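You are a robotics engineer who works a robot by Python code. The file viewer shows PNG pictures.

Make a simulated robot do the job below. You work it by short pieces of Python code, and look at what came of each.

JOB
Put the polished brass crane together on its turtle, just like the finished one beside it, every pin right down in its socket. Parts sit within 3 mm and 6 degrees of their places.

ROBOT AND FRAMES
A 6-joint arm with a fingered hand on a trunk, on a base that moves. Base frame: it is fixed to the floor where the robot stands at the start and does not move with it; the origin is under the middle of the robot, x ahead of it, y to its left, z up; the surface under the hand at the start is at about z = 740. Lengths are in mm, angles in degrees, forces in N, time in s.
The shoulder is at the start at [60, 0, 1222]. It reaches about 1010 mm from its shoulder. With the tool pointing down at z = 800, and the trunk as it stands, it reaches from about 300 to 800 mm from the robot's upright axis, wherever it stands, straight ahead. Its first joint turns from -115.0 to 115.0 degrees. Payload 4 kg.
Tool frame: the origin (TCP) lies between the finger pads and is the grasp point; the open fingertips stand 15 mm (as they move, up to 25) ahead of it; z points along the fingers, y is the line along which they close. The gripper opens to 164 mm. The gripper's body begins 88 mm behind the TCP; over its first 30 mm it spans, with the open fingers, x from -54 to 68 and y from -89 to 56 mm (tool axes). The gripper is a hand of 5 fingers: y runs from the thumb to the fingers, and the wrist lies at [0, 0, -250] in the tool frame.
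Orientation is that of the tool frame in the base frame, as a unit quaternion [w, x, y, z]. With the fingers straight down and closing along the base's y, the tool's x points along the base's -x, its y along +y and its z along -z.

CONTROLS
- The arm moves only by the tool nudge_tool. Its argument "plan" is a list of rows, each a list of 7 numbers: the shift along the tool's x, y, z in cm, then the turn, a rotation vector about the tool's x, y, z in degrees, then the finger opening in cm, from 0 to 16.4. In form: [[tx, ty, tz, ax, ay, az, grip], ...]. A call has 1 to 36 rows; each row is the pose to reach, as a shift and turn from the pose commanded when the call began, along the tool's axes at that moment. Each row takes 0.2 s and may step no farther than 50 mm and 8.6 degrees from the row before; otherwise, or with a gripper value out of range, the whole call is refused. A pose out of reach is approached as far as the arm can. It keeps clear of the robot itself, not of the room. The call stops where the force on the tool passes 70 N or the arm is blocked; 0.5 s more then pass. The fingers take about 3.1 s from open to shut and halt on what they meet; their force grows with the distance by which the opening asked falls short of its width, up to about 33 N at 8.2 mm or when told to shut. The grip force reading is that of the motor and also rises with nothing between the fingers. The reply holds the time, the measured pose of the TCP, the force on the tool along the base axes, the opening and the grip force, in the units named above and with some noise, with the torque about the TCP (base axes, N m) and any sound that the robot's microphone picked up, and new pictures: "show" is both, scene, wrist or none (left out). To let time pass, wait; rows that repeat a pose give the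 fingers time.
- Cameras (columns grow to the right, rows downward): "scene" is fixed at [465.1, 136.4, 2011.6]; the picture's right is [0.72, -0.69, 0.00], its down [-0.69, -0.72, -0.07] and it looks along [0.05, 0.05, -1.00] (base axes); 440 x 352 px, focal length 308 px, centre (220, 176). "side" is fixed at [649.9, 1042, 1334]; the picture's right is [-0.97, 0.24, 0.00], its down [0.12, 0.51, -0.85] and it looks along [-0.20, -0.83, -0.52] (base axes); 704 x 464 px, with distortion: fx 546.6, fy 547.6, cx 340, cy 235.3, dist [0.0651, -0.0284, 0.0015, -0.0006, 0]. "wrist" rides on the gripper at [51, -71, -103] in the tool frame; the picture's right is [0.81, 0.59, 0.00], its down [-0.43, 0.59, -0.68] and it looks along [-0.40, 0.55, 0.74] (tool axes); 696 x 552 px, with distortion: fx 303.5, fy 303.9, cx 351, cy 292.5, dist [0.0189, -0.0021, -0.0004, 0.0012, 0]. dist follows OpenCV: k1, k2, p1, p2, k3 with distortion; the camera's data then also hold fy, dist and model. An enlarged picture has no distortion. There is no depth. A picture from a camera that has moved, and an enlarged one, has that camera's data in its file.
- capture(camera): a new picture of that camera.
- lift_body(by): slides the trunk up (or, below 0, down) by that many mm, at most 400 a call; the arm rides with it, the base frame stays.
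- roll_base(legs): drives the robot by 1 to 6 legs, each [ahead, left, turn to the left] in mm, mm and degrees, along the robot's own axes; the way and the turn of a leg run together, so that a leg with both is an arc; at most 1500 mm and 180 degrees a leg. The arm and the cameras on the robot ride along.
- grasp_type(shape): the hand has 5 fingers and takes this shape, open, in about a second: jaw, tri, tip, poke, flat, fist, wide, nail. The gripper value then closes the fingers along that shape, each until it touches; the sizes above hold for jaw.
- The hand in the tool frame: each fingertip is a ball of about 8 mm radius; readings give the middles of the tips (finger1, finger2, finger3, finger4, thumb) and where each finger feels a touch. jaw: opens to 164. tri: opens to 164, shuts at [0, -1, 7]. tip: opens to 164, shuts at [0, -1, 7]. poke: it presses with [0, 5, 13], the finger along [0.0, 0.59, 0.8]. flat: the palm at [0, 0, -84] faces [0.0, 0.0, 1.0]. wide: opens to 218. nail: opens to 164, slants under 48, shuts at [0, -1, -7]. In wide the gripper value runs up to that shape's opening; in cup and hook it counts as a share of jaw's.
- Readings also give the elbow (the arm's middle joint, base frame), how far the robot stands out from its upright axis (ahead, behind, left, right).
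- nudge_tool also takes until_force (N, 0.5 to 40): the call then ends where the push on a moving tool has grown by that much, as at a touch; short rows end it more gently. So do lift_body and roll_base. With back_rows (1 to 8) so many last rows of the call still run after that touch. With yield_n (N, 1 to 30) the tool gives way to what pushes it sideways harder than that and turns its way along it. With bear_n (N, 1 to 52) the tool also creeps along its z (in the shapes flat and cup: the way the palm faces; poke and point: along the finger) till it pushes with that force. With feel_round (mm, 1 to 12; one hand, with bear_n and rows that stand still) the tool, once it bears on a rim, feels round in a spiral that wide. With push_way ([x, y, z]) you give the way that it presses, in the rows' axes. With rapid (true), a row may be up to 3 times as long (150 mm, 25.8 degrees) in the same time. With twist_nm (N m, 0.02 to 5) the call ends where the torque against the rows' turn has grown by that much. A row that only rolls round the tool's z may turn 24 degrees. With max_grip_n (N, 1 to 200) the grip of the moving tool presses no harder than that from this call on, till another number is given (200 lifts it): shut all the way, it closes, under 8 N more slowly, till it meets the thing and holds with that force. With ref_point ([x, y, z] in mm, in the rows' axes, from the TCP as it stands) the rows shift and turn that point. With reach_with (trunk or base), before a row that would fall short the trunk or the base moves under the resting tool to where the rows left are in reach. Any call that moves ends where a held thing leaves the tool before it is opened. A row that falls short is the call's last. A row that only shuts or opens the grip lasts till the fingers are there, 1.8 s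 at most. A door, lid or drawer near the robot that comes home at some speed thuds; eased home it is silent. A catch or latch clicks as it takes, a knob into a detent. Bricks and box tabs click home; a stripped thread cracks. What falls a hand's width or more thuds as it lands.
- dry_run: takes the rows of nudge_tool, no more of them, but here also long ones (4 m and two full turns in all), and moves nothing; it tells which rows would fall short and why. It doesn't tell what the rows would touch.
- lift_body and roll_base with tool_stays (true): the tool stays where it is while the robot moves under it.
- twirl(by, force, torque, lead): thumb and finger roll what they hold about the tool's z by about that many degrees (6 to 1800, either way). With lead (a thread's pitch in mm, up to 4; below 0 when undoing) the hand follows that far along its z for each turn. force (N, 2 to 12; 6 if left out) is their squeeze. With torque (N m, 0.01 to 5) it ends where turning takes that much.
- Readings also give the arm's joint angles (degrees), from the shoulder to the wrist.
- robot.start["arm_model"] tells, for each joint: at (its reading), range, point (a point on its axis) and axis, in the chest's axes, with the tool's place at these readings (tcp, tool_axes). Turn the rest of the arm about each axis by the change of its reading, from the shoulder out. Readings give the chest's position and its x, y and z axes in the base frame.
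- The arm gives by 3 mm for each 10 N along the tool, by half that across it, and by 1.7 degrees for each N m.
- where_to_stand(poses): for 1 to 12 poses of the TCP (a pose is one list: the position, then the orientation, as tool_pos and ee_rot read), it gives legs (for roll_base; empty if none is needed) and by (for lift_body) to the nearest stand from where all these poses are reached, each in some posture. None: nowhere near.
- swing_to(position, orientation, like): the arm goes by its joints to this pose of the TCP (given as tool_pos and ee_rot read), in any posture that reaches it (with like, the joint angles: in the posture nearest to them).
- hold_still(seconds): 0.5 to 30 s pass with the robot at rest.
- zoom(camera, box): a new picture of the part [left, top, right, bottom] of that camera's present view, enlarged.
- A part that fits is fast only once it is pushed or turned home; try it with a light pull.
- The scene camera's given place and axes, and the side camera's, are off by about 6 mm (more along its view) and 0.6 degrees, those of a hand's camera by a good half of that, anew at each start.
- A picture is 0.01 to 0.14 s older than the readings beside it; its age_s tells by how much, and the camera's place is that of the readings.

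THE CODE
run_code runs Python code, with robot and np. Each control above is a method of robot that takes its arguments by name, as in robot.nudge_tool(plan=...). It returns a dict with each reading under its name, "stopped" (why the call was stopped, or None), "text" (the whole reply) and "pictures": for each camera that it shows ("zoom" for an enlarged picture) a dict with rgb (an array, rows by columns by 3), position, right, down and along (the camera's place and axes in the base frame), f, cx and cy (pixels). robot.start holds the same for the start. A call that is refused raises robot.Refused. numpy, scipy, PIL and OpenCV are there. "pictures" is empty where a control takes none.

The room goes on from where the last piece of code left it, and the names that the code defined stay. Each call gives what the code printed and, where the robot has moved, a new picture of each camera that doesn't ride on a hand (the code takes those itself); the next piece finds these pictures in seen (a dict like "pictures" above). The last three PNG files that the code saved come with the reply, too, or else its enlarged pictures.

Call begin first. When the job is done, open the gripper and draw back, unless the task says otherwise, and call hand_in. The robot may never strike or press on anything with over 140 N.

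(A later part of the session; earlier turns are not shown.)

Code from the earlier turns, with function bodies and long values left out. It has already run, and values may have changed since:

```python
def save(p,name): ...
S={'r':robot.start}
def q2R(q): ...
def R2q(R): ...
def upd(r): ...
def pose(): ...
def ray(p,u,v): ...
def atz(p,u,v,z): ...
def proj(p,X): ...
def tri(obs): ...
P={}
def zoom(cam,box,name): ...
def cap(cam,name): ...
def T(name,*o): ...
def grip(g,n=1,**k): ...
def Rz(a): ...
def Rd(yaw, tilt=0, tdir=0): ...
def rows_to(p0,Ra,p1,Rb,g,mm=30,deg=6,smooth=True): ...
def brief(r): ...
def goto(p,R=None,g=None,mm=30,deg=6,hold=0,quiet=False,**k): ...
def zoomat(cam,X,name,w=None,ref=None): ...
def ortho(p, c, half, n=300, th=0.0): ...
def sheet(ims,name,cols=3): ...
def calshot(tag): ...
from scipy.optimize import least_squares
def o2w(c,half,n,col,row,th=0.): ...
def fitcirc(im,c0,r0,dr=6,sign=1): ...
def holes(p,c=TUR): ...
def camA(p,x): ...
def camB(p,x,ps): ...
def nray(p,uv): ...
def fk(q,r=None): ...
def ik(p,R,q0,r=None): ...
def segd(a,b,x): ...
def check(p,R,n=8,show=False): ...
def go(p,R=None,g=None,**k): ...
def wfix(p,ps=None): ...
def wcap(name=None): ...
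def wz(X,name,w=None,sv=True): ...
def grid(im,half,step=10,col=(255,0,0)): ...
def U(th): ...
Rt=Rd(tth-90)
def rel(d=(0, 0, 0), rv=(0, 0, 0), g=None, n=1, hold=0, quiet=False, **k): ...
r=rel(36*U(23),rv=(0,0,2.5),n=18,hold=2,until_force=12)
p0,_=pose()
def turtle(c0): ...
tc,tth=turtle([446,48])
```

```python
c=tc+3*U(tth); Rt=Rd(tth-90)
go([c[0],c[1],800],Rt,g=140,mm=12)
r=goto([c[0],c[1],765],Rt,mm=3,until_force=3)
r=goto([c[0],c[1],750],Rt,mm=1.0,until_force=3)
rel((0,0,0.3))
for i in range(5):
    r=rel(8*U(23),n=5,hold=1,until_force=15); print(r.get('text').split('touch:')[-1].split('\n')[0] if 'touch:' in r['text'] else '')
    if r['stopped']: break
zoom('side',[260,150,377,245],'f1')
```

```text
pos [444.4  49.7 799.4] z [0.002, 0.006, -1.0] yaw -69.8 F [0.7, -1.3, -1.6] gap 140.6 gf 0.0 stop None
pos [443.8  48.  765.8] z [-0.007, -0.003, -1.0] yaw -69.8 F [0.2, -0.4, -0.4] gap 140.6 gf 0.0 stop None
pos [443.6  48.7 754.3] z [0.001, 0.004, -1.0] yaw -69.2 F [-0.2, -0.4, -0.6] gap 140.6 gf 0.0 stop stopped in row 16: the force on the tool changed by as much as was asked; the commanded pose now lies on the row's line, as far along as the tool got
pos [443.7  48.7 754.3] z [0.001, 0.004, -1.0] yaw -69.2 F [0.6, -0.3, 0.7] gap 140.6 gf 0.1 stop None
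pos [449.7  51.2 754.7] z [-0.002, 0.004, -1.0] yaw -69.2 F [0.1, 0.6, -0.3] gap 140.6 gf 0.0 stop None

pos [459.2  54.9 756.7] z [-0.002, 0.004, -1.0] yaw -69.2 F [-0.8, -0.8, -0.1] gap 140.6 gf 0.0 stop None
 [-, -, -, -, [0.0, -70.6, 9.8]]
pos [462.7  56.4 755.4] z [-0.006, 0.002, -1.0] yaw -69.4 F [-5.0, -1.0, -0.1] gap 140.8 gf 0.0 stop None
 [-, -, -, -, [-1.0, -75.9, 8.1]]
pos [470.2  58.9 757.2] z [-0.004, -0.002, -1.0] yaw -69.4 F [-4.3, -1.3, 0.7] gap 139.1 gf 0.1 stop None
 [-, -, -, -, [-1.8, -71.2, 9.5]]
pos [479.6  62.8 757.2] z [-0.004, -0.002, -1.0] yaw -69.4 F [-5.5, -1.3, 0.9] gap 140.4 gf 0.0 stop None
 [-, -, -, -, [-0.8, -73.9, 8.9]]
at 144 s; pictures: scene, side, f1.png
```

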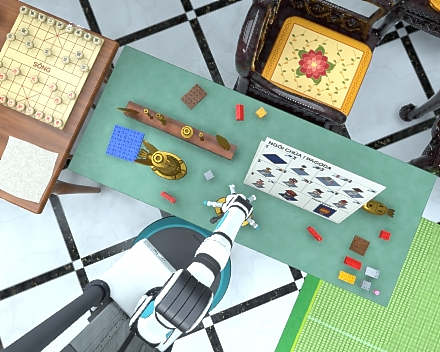

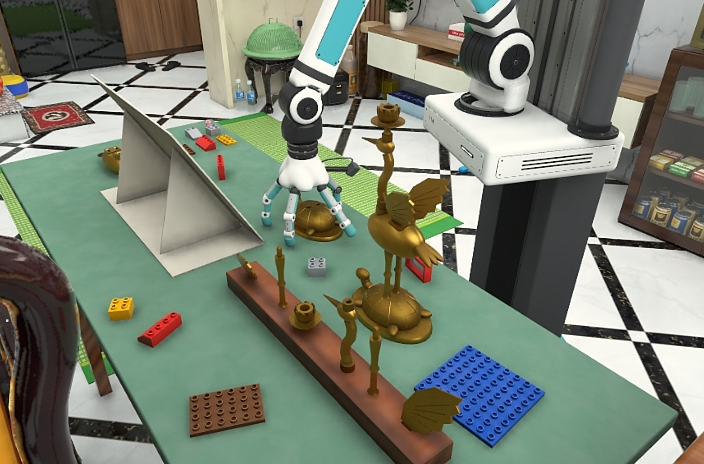

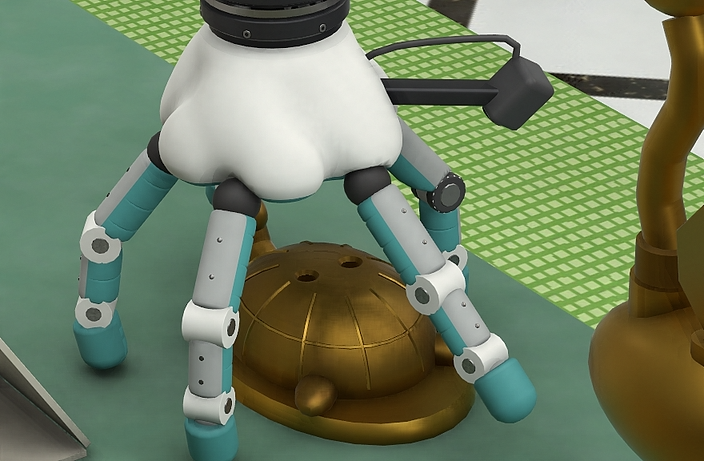

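```python
rel(-8*U(23),n=4)
p0,_=pose()
go([p0[0],p0[1],880],Rt,mm=10)
tc,tth=turtle([460,55]); 
print(np.linalg.norm(tc[:2]-[486.8,66.2]),np.linalg.norm(tc[:2]-[428.2,40.6]))
```

```text
pos [472.2  60.8 757.2] z [0.0, 0.0, -1.0] yaw -69.4 F [0.7, -0.3, -0.6] gap 139.0 gf 0.1 stop None
pos [472.4  61.2 878. ] z [0.002, -0.001, -1.0] yaw -69.8 F [0.4, 0.5, 0.2] gap 139.1 gf 0.2 stop None
[(array([471.08,  57.3 , 784.  ]), np.float64(5.46), np.float64(0.13)), (array([450.28,  49.7 , 784.  ]), np.float64(5.46), np.float64(0.13))] [460.68  53.5  784.  ] 20.07 22.14
29.038353093119248 34.95335284312536
at 150 s; pictures: scene, side, 175_zoom.png
```

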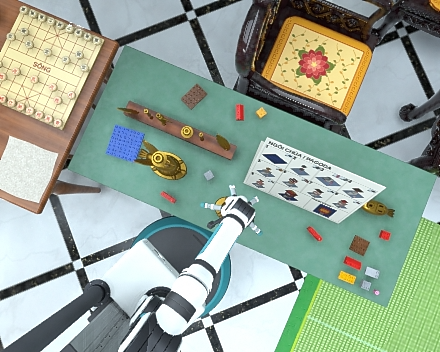

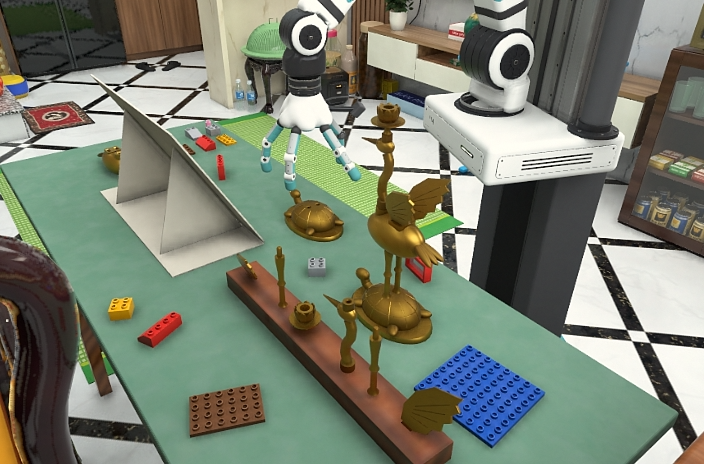

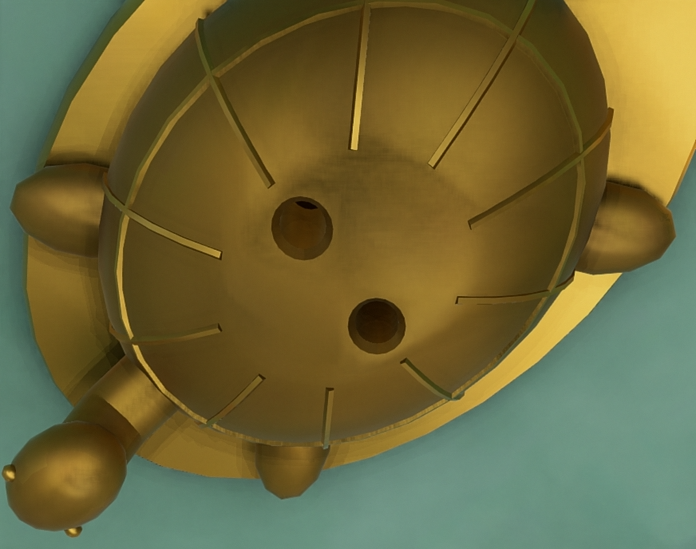

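```python
TH=23.
def uv(u,v,z): return u*U(TH)+v*U(TH+90)+np.array([0,0,z])
def touv(p): return np.array([p@U(TH),p@U(TH+90),p[2]])
go([480,60,960],Rt,mm=15)
r=upd(robot.lift_body(by=180,tool_stays=True)); brief(r); print(r['joint angles'],r['chest position'])
upd(robot.grasp_type(shape='jaw')); S['g']=160
go(uv(520,-50,1040),Rd(-10),mm=20)
go(uv(650,0,1040),Rd(23),mm=20)
print(check(uv(690,70,1000),Rd(60),show=True))
go(uv(690,70,1000),Rd(60),mm=15)
wcap('w1')
```

```text
pos [478.6  59.2 961.7] z [0.002, -0.001, -1.0] yaw -69.8 F [-0.7, -0.3, 0.3] gap 139.1 gf 0.1 stop None
pos [480.5  58.9 960.8] z [0.002, -0.001, -1.0] yaw -69.8 F [0.0, 0.4, -0.3] gap 139.1 gf 0.0 stop None
[-7.9, 24.4, 0.0, 124.7, 0.0, 30.7, -12.2] [1.3, 2.1, 1232.8]
pos [ 497.7  156.7 1040.3] z [-0.002, 0.004, -1.0] yaw -9.8 F [-0.2, 0.6, 0.1] gap 157.7 gf 0.1 stop None
pos [ 599.4  254.6 1040.2] z [0.0, -0.002, -1.0] yaw 22.8 F [0.5, 0.4, 0.1] gap 157.7 gf 0.1 stop None
[ -31.35   46.99    0.     77.      0.04   55.96 -118.68] model dist 197 []
[]
pos [607.7 334.1 997.9] z [-0.002, -0.001, -1.0] yaw 60.1 F [0.3, -0.7, -1.0] gap 157.7 gf 0.1 stop None
at 164 s; pictures: scene, side, w1.png
```

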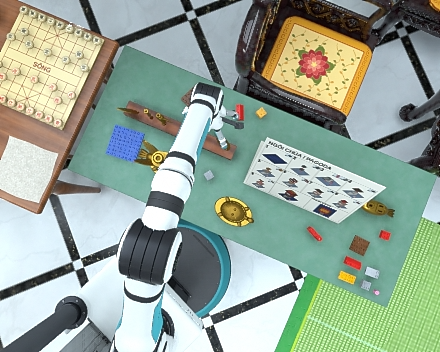

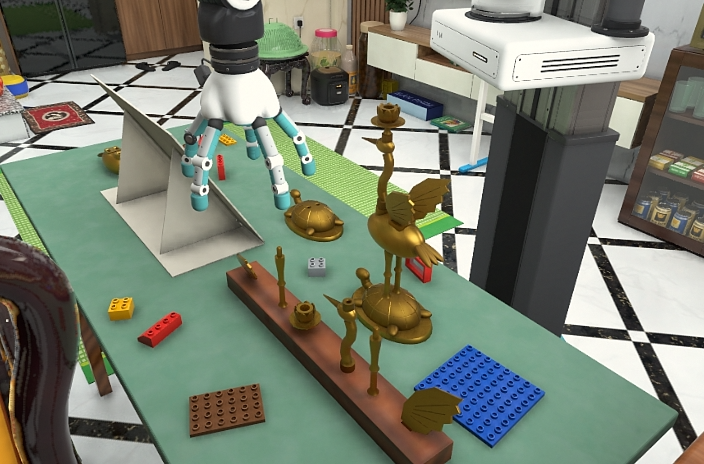

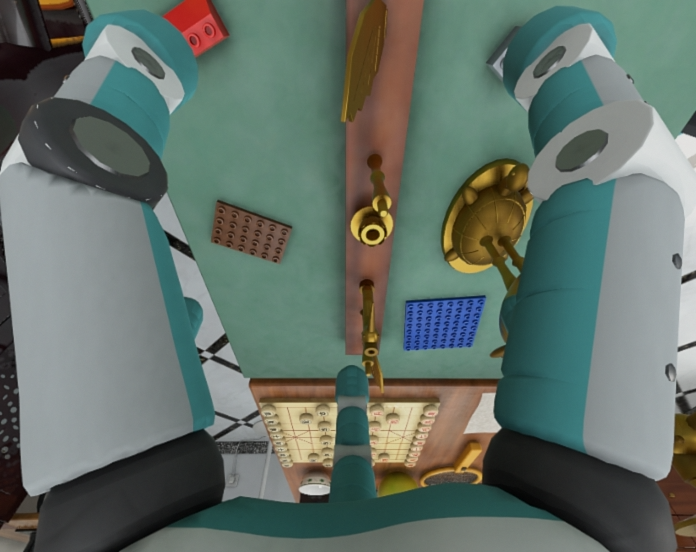

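```python
LA=np.array([575,354.5,889.]);LB=np.array([488,561,889.]);NK=np.array([509.5,510.5,894.]);LO=np.array([550,414,817.]);WA=np.array([612,275,815.]);WB=np.array([447,630,815.])
wz(LA-[0,0,30],'la1',sv=False); wz(WA,'wa1',160,sv=False); wz(LO,'lo1',sv=False)
go(uv(680,60,1000),Rd(-20),mm=15)
wcap('w2'); wz(LA-[0,0,30],'la2',sv=False); wz(WA,'wa2',160,sv=False); wz(LO,'lo2',sv=False)
def im(n): return np.asarray(P[n]['rgb']).astype(np.uint8)
sheet([im('la1'),im('la2')],'sh1',2); sheet([im('wa1'),im('wa2')],'sh2',2)
```

```text
pos [ 602.9  320.7 1000.6] z [0.002, 0.002, -1.0] yaw -20.3 F [-0.5, -0.2, 0.7] gap 157.7 gf 0.0 stop None
at 169 s; pictures: scene, side, w2.png, sh1.png, sh2.png
```

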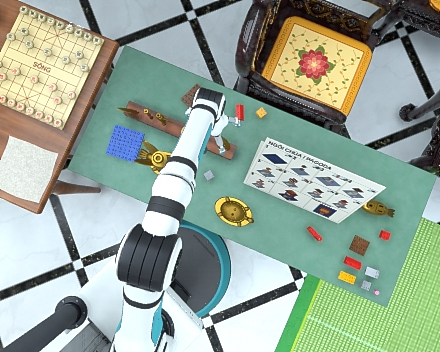

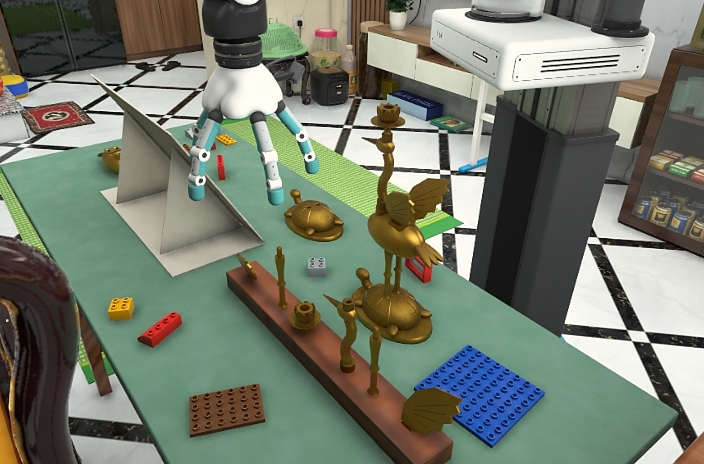

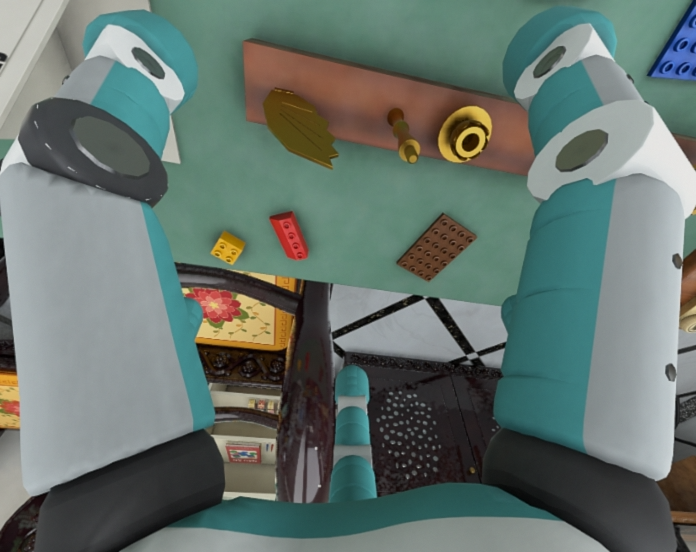

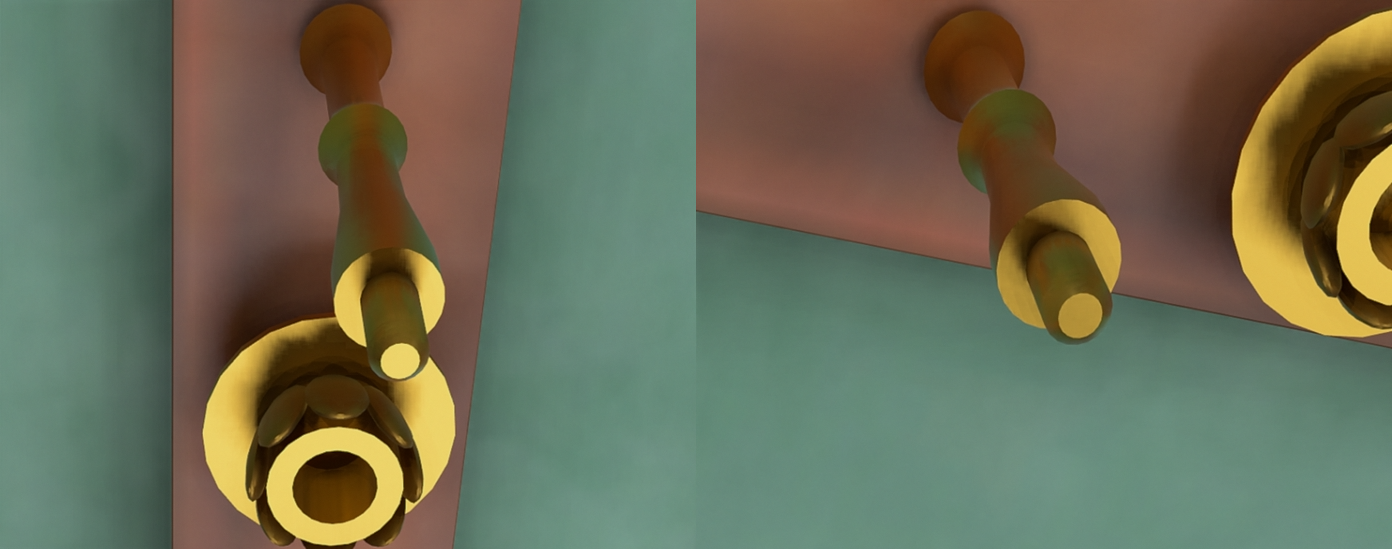

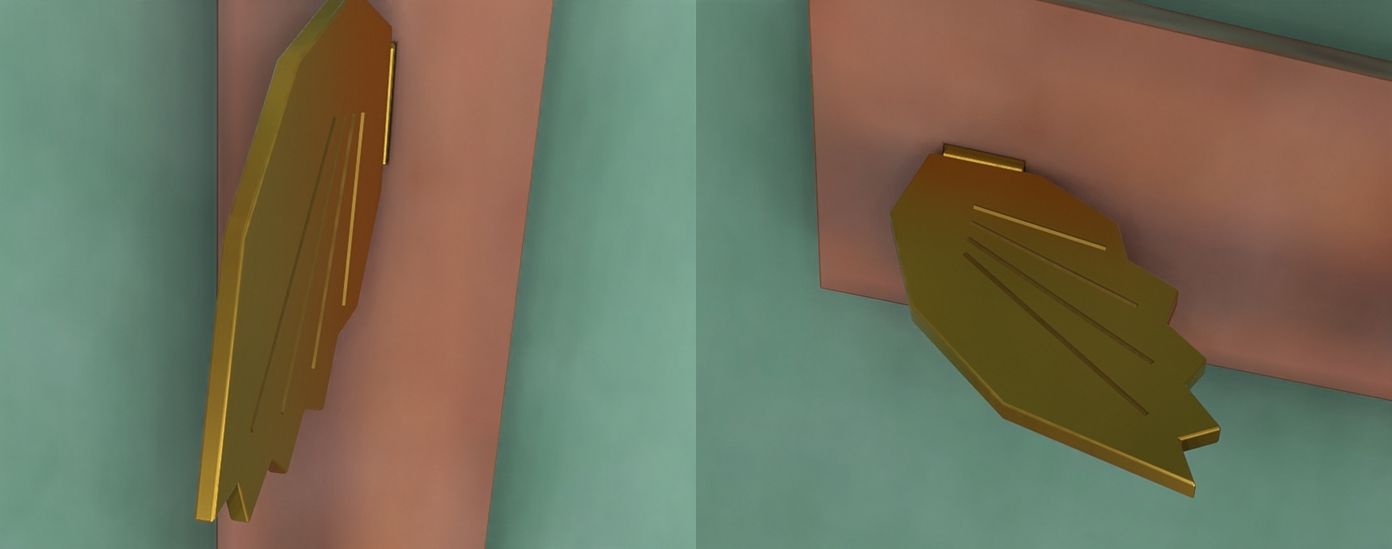

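```python
LAt=T('legA pin top',('la1',400,361),('la2',384,315));T('shoulder',('la1',389,298),('la2',363,264));T('foot',('la1',345,48),('la2',278,65));T('knee',('la1',363,148),('la2',311,143))
for n,a,b in [('tip',(215,519),(499,484)),('top',(245,236),(306,403)),('front up',(292,63),(218,308)),('slot f',(397,42),(248,143)),('slot r',(391,165),(329,160)),('rib1 end',(251,431),(451,414)),('rib4 start',(362,113),(278,207)),('rib4 end',(344,304),(409,248))]:
    X=T('wa '+n,('wa1',*a),('wa2',*b)); print('    ',touv(X))
go(uv(700,60,1020),Rd(60),mm=15)
print(check(uv(700,270,1020),Rd(60),show=True))
go(uv(700,270,1020),Rd(60),mm=15)
wcap('w1'); wz(LB-[0,0,30],'lb1',sv=False); wz(WB,'wb1',sv=False); wz(NK-[0,0,40],'nk1',180,sv=False)
sheet([im('lb1'),im('nk1')],'sh1',2);save(P['wb1'],'wb1.png')
```

```text
legA pin top [571.17 351.76 886.27] [0.05 0.05]
shoulder [571.16 351.87 868.73] [0.04 0.04]
foot [571.21 351.95 775.19] [0.12 0.12]
knee [571.16 351.8  818.35] [0.05 0.05]
wa tip [619.79 314.82 846.06] [0.22 0.22]
     [693.53  47.62 846.06]
wa top [630.41 278.14 836.58] [0.03 0.03]
     [688.97   9.71 836.58]
wa front up [631.56 256.66 815.96] [0.15 0.15]
     [681.64 -10.51 815.96]
wa slot f [613.78 246.52 772.82] [0.13 0.13]
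     [661.31 -12.9  772.82]
wa slot r [606.73 262.06 774.52] [0.06 0.06]
     [660.9    4.15 774.52]
wa rib1 end [618.24 302.55 832.28] [0.01 0.01]
     [687.31  36.93 832.28]
wa rib4 start [616.45 257.63 789.55] [0.01 0.01]
     [668.1   -3.72 789.55]
wa rib4 end [607.22 283.25 793.2 ] [0.05 0.05]
     [669.62  23.47 793.2 ]
pos [ 620.4  329.4 1020.7] z [-0.002, -0.004, -1.0] yaw 60.0 F [-0.5, 0.0, -0.4] gap 157.7 gf 0.1 stop None
[ -47.45   57.57    0.     54.96    0.02   67.4  -102.56] model dist 184 []
[]
pos [ 540.   522.3 1019.2] z [0.001, 0.003, -1.0] yaw 60.0 F [0.0, -0.3, 0.6] gap 157.7 gf 0.0 stop None
at 177 s; pictures: scene, side, w1.png, sh1.png, wb1.png
```

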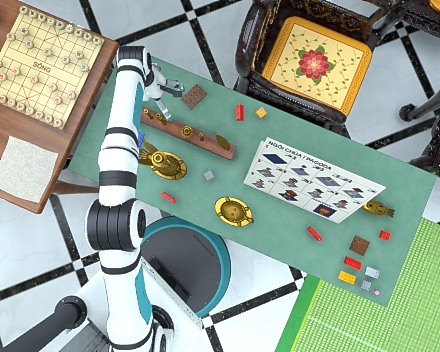

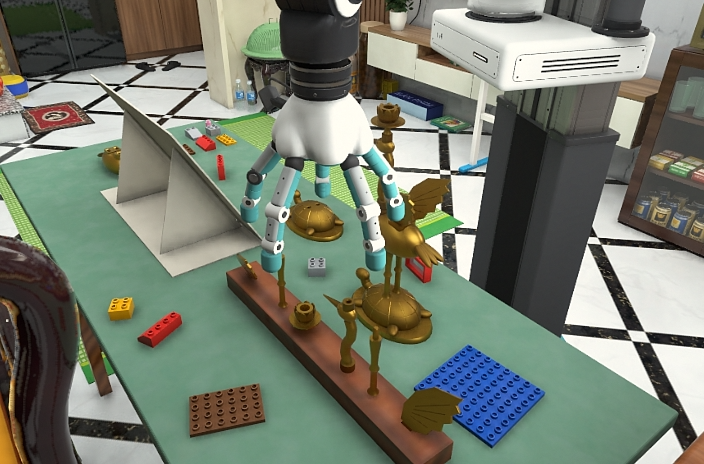

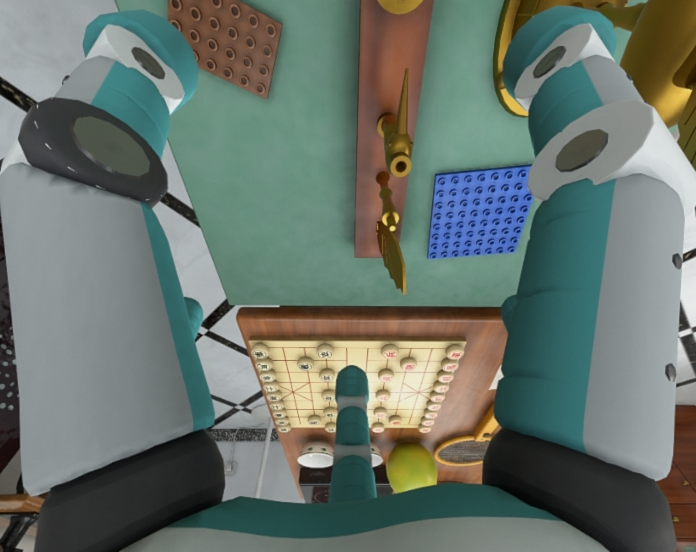

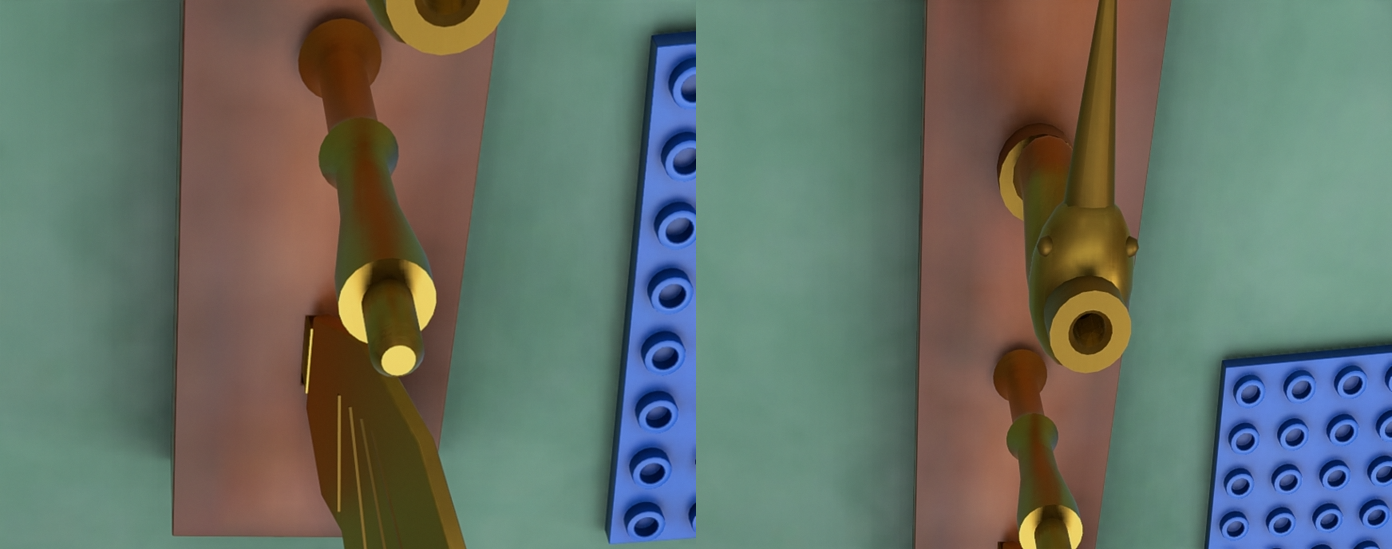

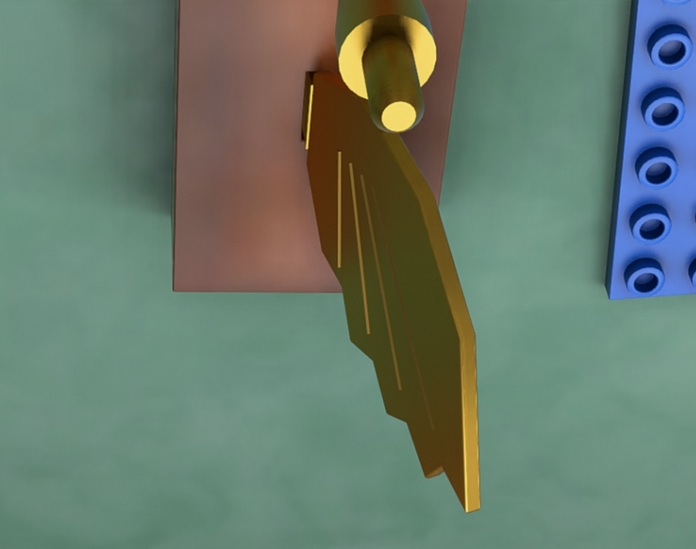

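```python
go(uv(690,340,1010),Rd(-20),mm=15)
wcap('w2'); wz(LB-[0,0,30],'lb2',sv=False); wz(WB,'wb2',170,sv=False); wz(NK-[0,0,30],'nk2',180,sv=False)
sheet([im('lb2'),im('nk2')],'sh1',2);save(P['wb2'],'wb2.png')
```

```text
pos [ 501.6  580.5 1012.5] z [-0.0, -0.002, -1.0] yaw -19.8 F [-0.8, 0.1, -0.3] gap 157.7 gf 0.1 stop None
at 183 s; pictures: scene, side, w2.png, sh1.png, wb2.png
```

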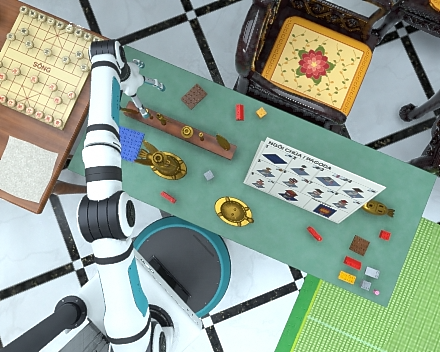

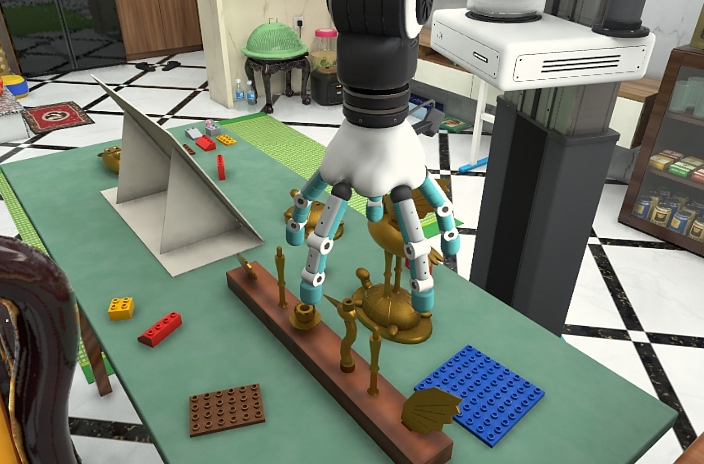

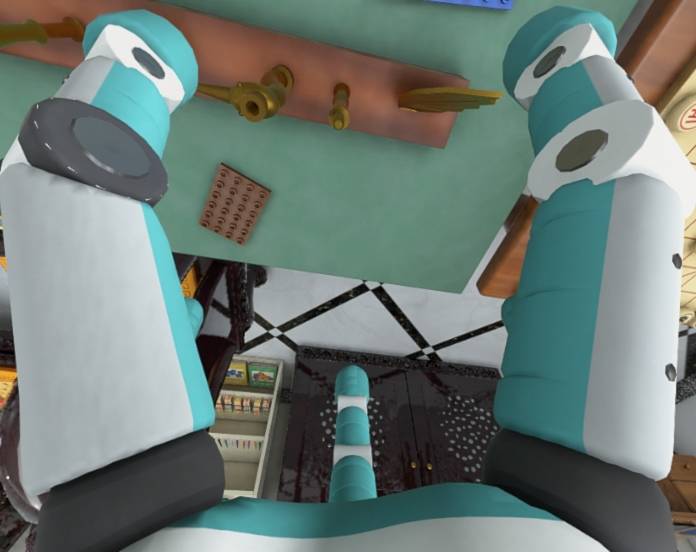

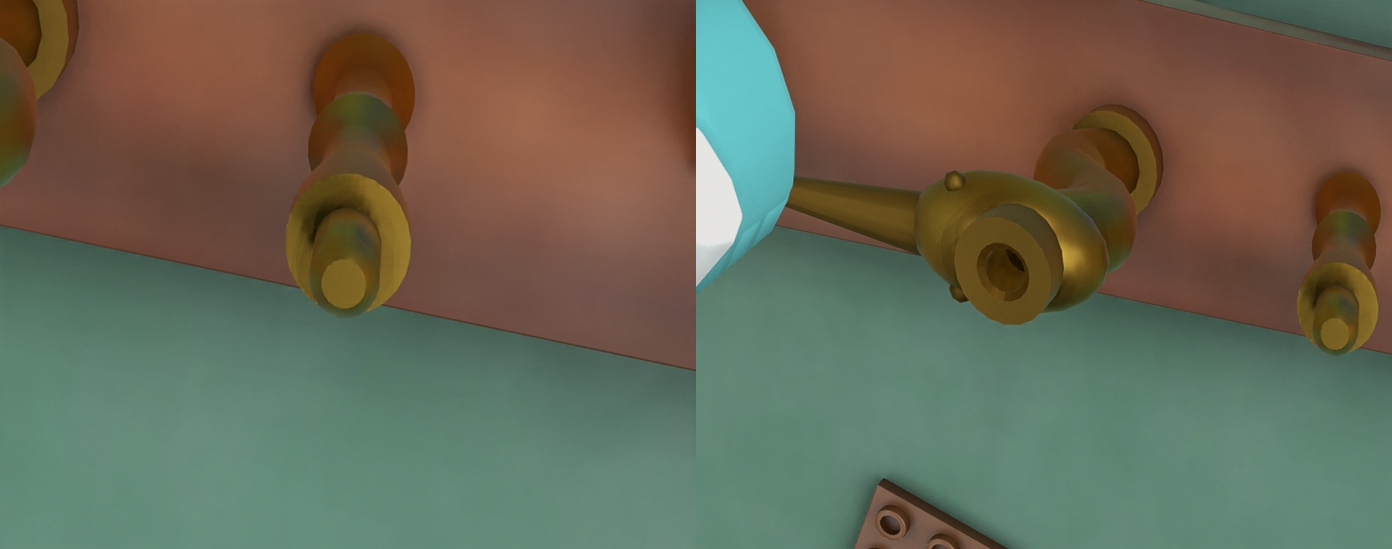

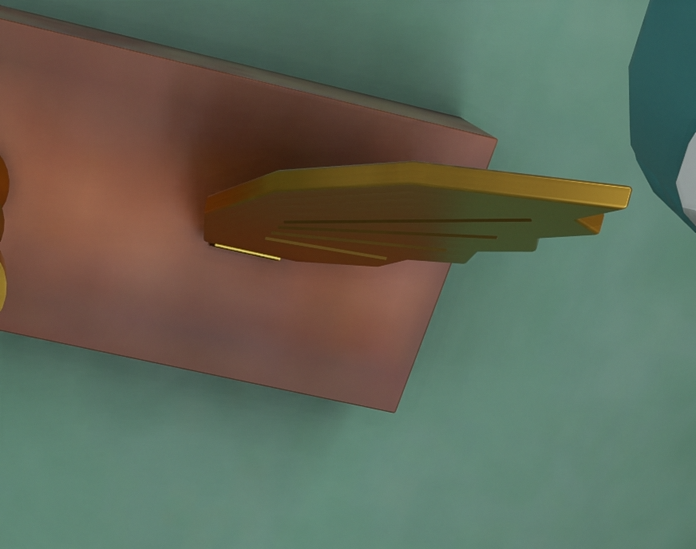

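```python
LBt=T('legB pin top',('lb1',398,360),('lb2',343,284));T('shoulder',('lb1',387,301),('lb2',348,238));T('foot',('lb1',340,59),('lb2',364,84))
NKt=T('neck top',('nk1',394,331),('nk2',307,271));T('eyeL',('nk1',348,244),('nk2',262,294));T('eyeR',('nk1',437,244),('nk2',257,180))
WBtip=T('wb tip',('wb1',466,512),('wb2',628,208));T('wb top',('wb1',459,338),('wb2',417,184));T('wb rib1 end',('wb1',433,429),('wb2',531,220));T('wb rib4 s',('wb1',339,152),('wb2',266,238));T('wb rib4 e',('wb1',339,267),('wb2',386,259))
RC1=T('rack corner far',('wb1',174,291),('wb2',395,412))
sheet([im('lo1'),im('lo2')],'sh1',2)
```

```text
legB pin top [483.27 558.12 886.34] [0.07 0.07]
shoulder [482.89 558.11 868.47] [0.3 0.3]
foot [482.64 558.12 775.46] [0.42 0.42]
neck top [505.01 507.29 890.47] [0.04 0.04]
eyeL [517.48 500.31 876.23] [0.04 0.04]
eyeR [501.58 493.42 876.09] [0.16 0.16]
wb tip [408.89 654.48 846.39] [0.1 0.1]
wb top [427.57 623.15 834.54] [0.46 0.46]
wb rib1 end [419.55 646.55 833.33] [0.08 0.08]
wb rib4 s [453.37 617.29 790.59] [0.04 0.04]
wb rib4 e [441.09 641.28 794.47] [0.11 0.11]
rack corner far [465.15 675.35 774.04] [0.09 0.09]
at 183 s; pictures: sh1.png
```

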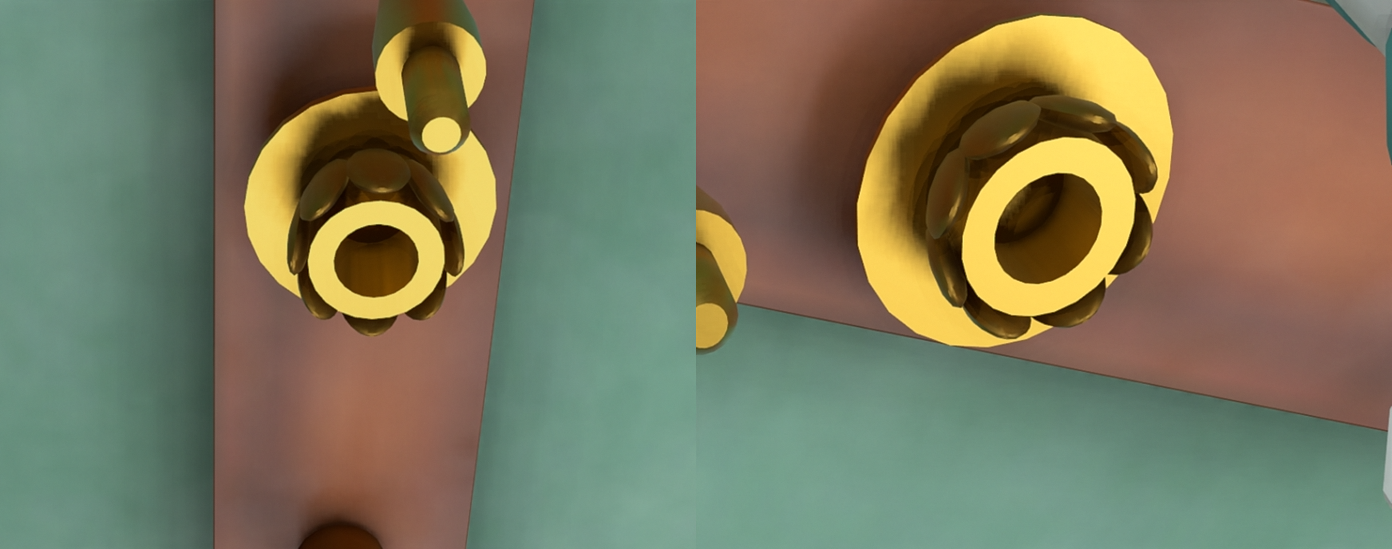

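```python
LOt=T('lotus top',('lo1',376,260),('lo2',352,227));T('lotus dish',('lo1',370,202),('lo2',319,181))
go(uv(690,200,1030),Rd(-20),mm=15) if not check(uv(690,200,1030),Rd(-20),show=True) else None
go(uv(660,160,1150),Rd(-20),mm=15) if 0 else None
go(uv(690,200,1150),Rd(-20),mm=15)
print(check(uv(600,120,1150),Rd(90),show=True))
go(uv(600,120,1150),Rd(90),mm=15)
wcap('w1'); wz([408,349,1060],'mo1',160,sv=False); wz([400,380,930],'mb1',160,sv=False)
sheet([im('mo1'),im('mb1')],'sh1',2)
```

```text
lotus top [545.34 411.91 811.75] [0.01 0.01]
lotus dish [544.58 413.06 788.9 ] [0.05 0.05]
[-42.18  49.62   0.    67.57   0.1   62.71 -27.87] model dist 178 []
pos [ 557.9  455.2 1028.7] z [0.0, 0.002, -1.0] yaw -20.0 F [0.1, -0.4, -0.1] gap 157.7 gf 0.0 stop None
pos [ 555.7  451.7 1149.7] z [0.0, 0.002, -1.0] yaw -20.0 F [-0.4, -0.2, 0.0] gap 157.7 gf 0.0 stop None
[ -37.55   24.18    0.     91.11    0.07   64.64 -142.48] model dist 120 ['model 120']
['model 120']
Traceback (most recent call last):
  File "code29", line 7, in <module>
    go(uv(600,120,1150),Rd(90),mm=15)
    ~~^^^^^^^^^^^^^^^^^^^^^^^^^^^^^^^
  File "code16", line 35, in go
    if b: raise RuntimeError(str(b))
          ^^^^^^^^^^^^^^^^^^^^^^^^^^
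RuntimeError: ['model 120']
at 188 s; pictures: scene, side
```

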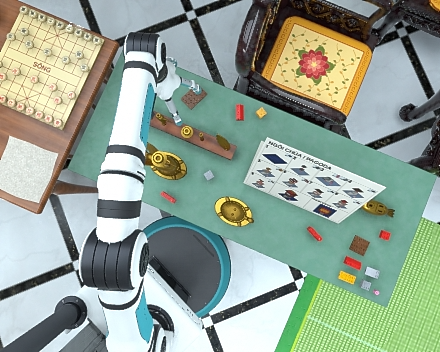

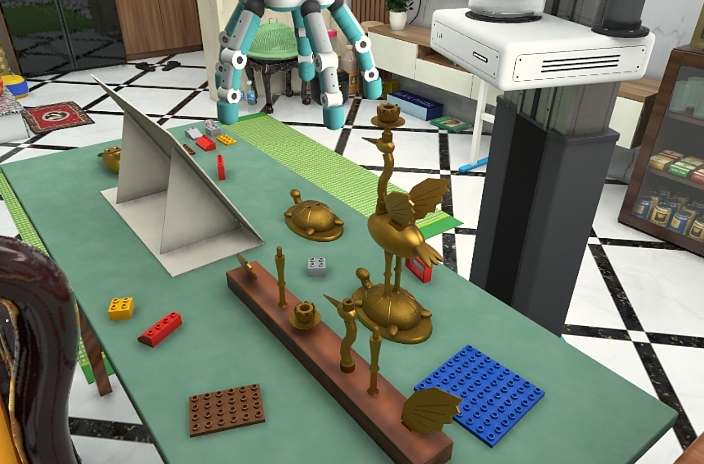

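```python
go(uv(620,130,1165),Rd(100),mm=15)
wcap('w1'); wz([408,349,1060],'mo1',160,sv=False); wz([400,380,930],'mb1',160,sv=False)
go(uv(520,50,1165),Rd(50),mm=15) 
wcap('w2'); wz([408,349,1060],'mo2',160,sv=False); wz([400,380,930],'mb2',160,sv=False)
sheet([im('mo1'),im('mo2')],'sh1',2);sheet([im('mb1'),im('mb2')],'sh2',2)
```

```text
pos [ 517.5  362.3 1168. ] z [0.004, 0.002, -1.0] yaw 100.0 F [1.0, -0.5, 1.1] gap 157.7 gf 0.1 stop None
pos [ 459.7  249.7 1164.3] z [-0.003, -0.004, -1.0] yaw 50.3 F [-0.3, -1.2, -0.5] gap 157.7 gf 0.1 stop None
at 198 s; pictures: scene, side, w2.png, sh1.png, sh2.png
```

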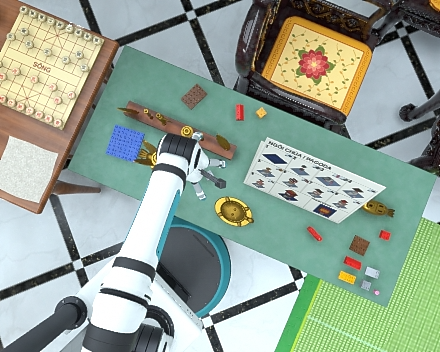

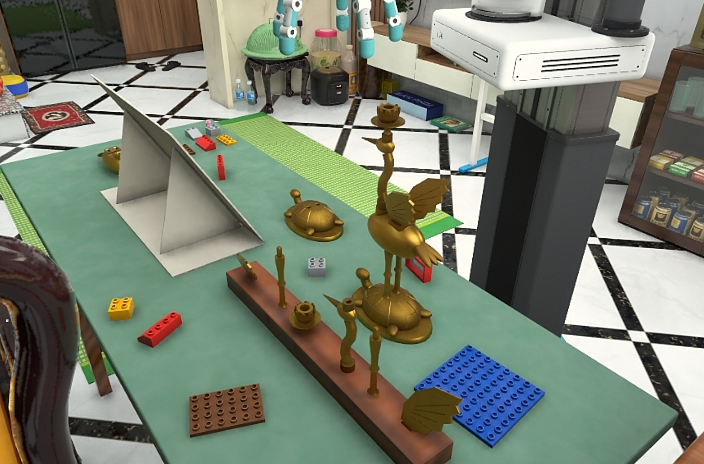

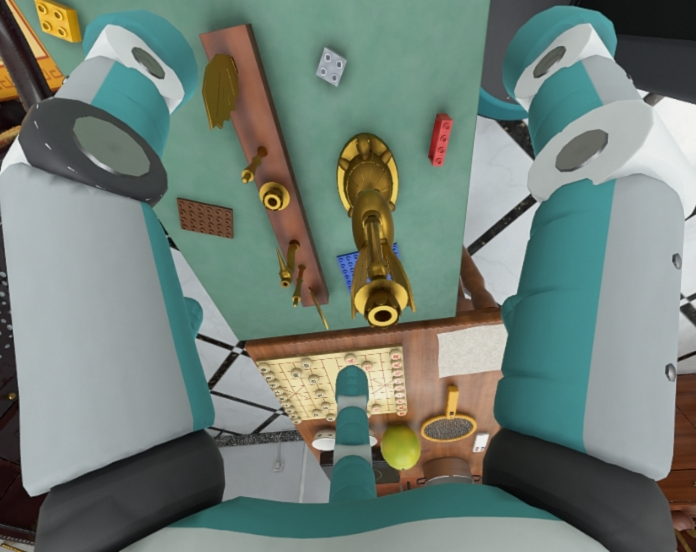

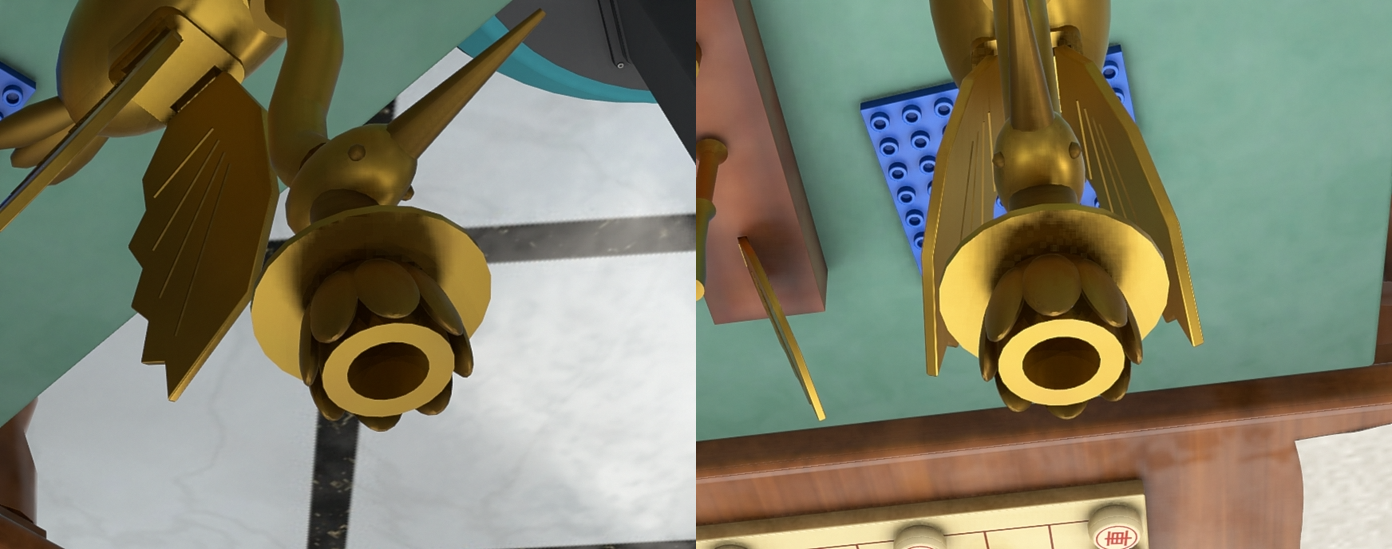

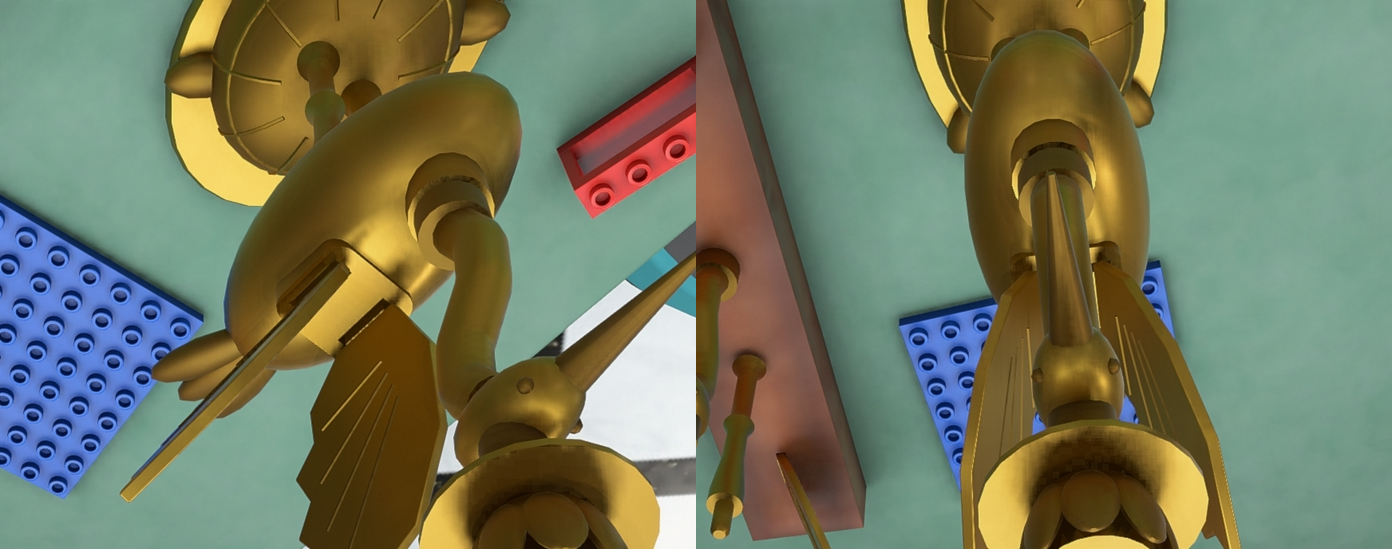

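```python
MLo=T('model lotus top',('mo1',388,369),('mo2',365,363));MBk=T('model beak',('mo1',542,12),('mb2',355,172))
MWr=T('model near wing tip',('mo1',173,400),('mo2',500,346));MWl=T('model far wing tip',('mb1',125,498),('mo2',236,375))
def fitcam(obs,prior=(6,.6)):
    def res(x):
        o=[]
        for n,u,v,X in obs:
            q=camA(P[n],x); o+=list((proj(q,X)-[u,v])/q['f']*np.linalg.norm(X-q['position'])/.7)
        return np.r_[o,x[:3]/prior[0],x[3:]/prior[1]]
    s=least_squares(res,np.zeros(6)); print(s.x,(s.fun[:-6]*.7).reshape(-1,2).T); return s.x
H1o=np.array([497.0,70.5,784.3]);H2o=np.array([476.6,61.9,784.3])
calS=fitcam([('b1',384,70,LAt),('b1',388,130,[571.16,351.87,868.7]),('b2',432,162,LBt),('b2',326,63,NKt),('b2',157,86,LOt),('a1',322,71,MLo),('a1',162,254,MBk),('d1',283,188,H1o),('d1',337,170,H2o),('b3',562,148,WBtip+[-1,-.5,-.5]),('a2',636,88,MWr)])
calC=fitcam([('c2',185,155,LAt),('c1',211,134,LBt),('c1',291,166,NKt),('c2',100,139,LOt),('c3',198,159,MLo),('c3',319,214,MBk),('d2',226,160,H1o),('d2',213,191,H2o),('c1',117,77,RC1)])
for n in ['a1','a2','a3','b1','b2','b3','d1','e2']: P[n+'c']=camA(P[n],calS)
for n in ['c1','c2','c3','d2','e1']: P[n+'c']=camA(P[n],calC)
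def sz(X,name,w=None,sv=True,cam='side'):
    cal=calS if cam=='side' else calC
    p=camA(zoomat(cam,X,name,w,ref=camA(robot.start['pictures'][cam],cal)),cal); P[name]=p
    if sv: save(p,name+'.png')
    return p
f1=atz(P['a3c'],239,262,786);f2=atz(P['a3c'],277,245,786);print('model feet',touv(f1),touv(f2),touv(atz(P['mb1'],318,62,785.5)),touv(atz(P['mb1'],361,100,785.5)))
for X in (MLo,MBk,MWr,MWl): print(touv(X))
print(touv(T('slot a',('e1c',250,177),('e2c',223,233))),touv(T('slot b',('e1c',243,201),('e2c',273,220))),touv(atz(P['e1c'],199,174,797)))
```

```text
model lotus top [ 407.35  346.38 1088.1 ] [0.29 0.29]
model beak [ 428.92  295.37 1026.09] [0.55 0.55]
model near wing tip [ 336.52  414.41 1004.56] [0.45 0.45]
model far wing tip [ 406.85  445.9  1003.01] [0.45 0.45]
[-3.37  0.29 -2.45 -0.31  0.39 -0.35] [[ 0.37  0.25  0.11 -0.23  0.37  1.08  1.22 -0.23 -0.34 -1.31 -1.27]
 [ 0.35 -0.06  0.45  0.64  1.3   0.12 -0.28  0.14  0.01 -0.25 -2.36]]
[ 2.8   5.89  2.76 -0.04 -0.19 -0.25] [[-0.33  0.59  1.02 -0.02  0.27 -0.91  0.26  0.08 -0.91]
 [-0.01 -0.06  0.47  0.58 -0.15  0.24 -0.25 -0.22 -0.52]]
model feet [522.32 192.75 786.  ] [500.72 193.57 786.  ] [520.08 190.86 785.5 ] [497.89 190.74 785.5 ]
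[ 510.31  159.68 1088.1 ]
[ 510.24  104.3  1026.09]
[ 471.69  249.98 1004.56]
[ 548.73  251.48 1003.01]
slot a [ 896.55 -331.4   788.38] [1.75 1.75]
slot b [ 877.59 -340.62  789.03] [0.93 0.93]
[ 695.79 -655.37  788.38] [ 674.74 -656.45  789.03] [ 678.74 -612.03  797.  ]
at 198 s; pictures: none, as the robot has not moved
```

```python
MODEL=np.array([407,346,1070.])
go(uv(640,20,1150),Rd(60),mm=20)
go(uv(661,60,1020),Rd(60),mm=20)
upd(robot.grasp_type(shape='tri')); S['g']=160
go([LAt[0],LAt[1],930],Rd(60),g=44,mm=12,hold=6,max_grip_n=12)
go([LAt[0],LAt[1],915],Rd(60),mm=5)
wcap('w1'); print(S['r']['fingertips'],S['r']['joint angles'])
p=wz(LAt-[0,0,10],'z1'); print(proj(p,LAt))
sz(LAt+[0,0,10],'z2',150)
```

```text
pos [ 582.3  268.9 1149.3] z [-0.004, -0.0, -1.0] yaw 60.0 F [0.0, 0.6, 0.6] gap 157.7 gf 0.1 stop None
pos [ 586.4  311.6 1019.9] z [0.001, 0.003, -1.0] yaw 59.9 F [-0.5, 0.0, -0.1] gap 157.7 gf 0.0 stop None
pos [570.9 353.8 931.9] z [0.006, -0.003, -1.0] yaw 59.8 F [0.09, 0.11, -0.13] gap 43.8 gf 0.0 stop None
pos [570.4 350.8 911.7] z [-0.004, -0.0, -1.0] yaw 59.7 F [1.5, -0.4, -0.4] gap 43.8 gf 0.0 stop None
[[112.1, -37.4, -10.4], [15.8, 24.7, 7.1], [-16.9, 23.7, 6.7], [-113.2, -36.7, -10.7], [0.3, -29.6, 5.9]] [-34.3, 51.8, 0.0, 82.8, 0.2, 45.4, -115.7]
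[350.36 335.74]
at 209 s; pictures: scene, side, w1.png, z1.png, z2.png
```

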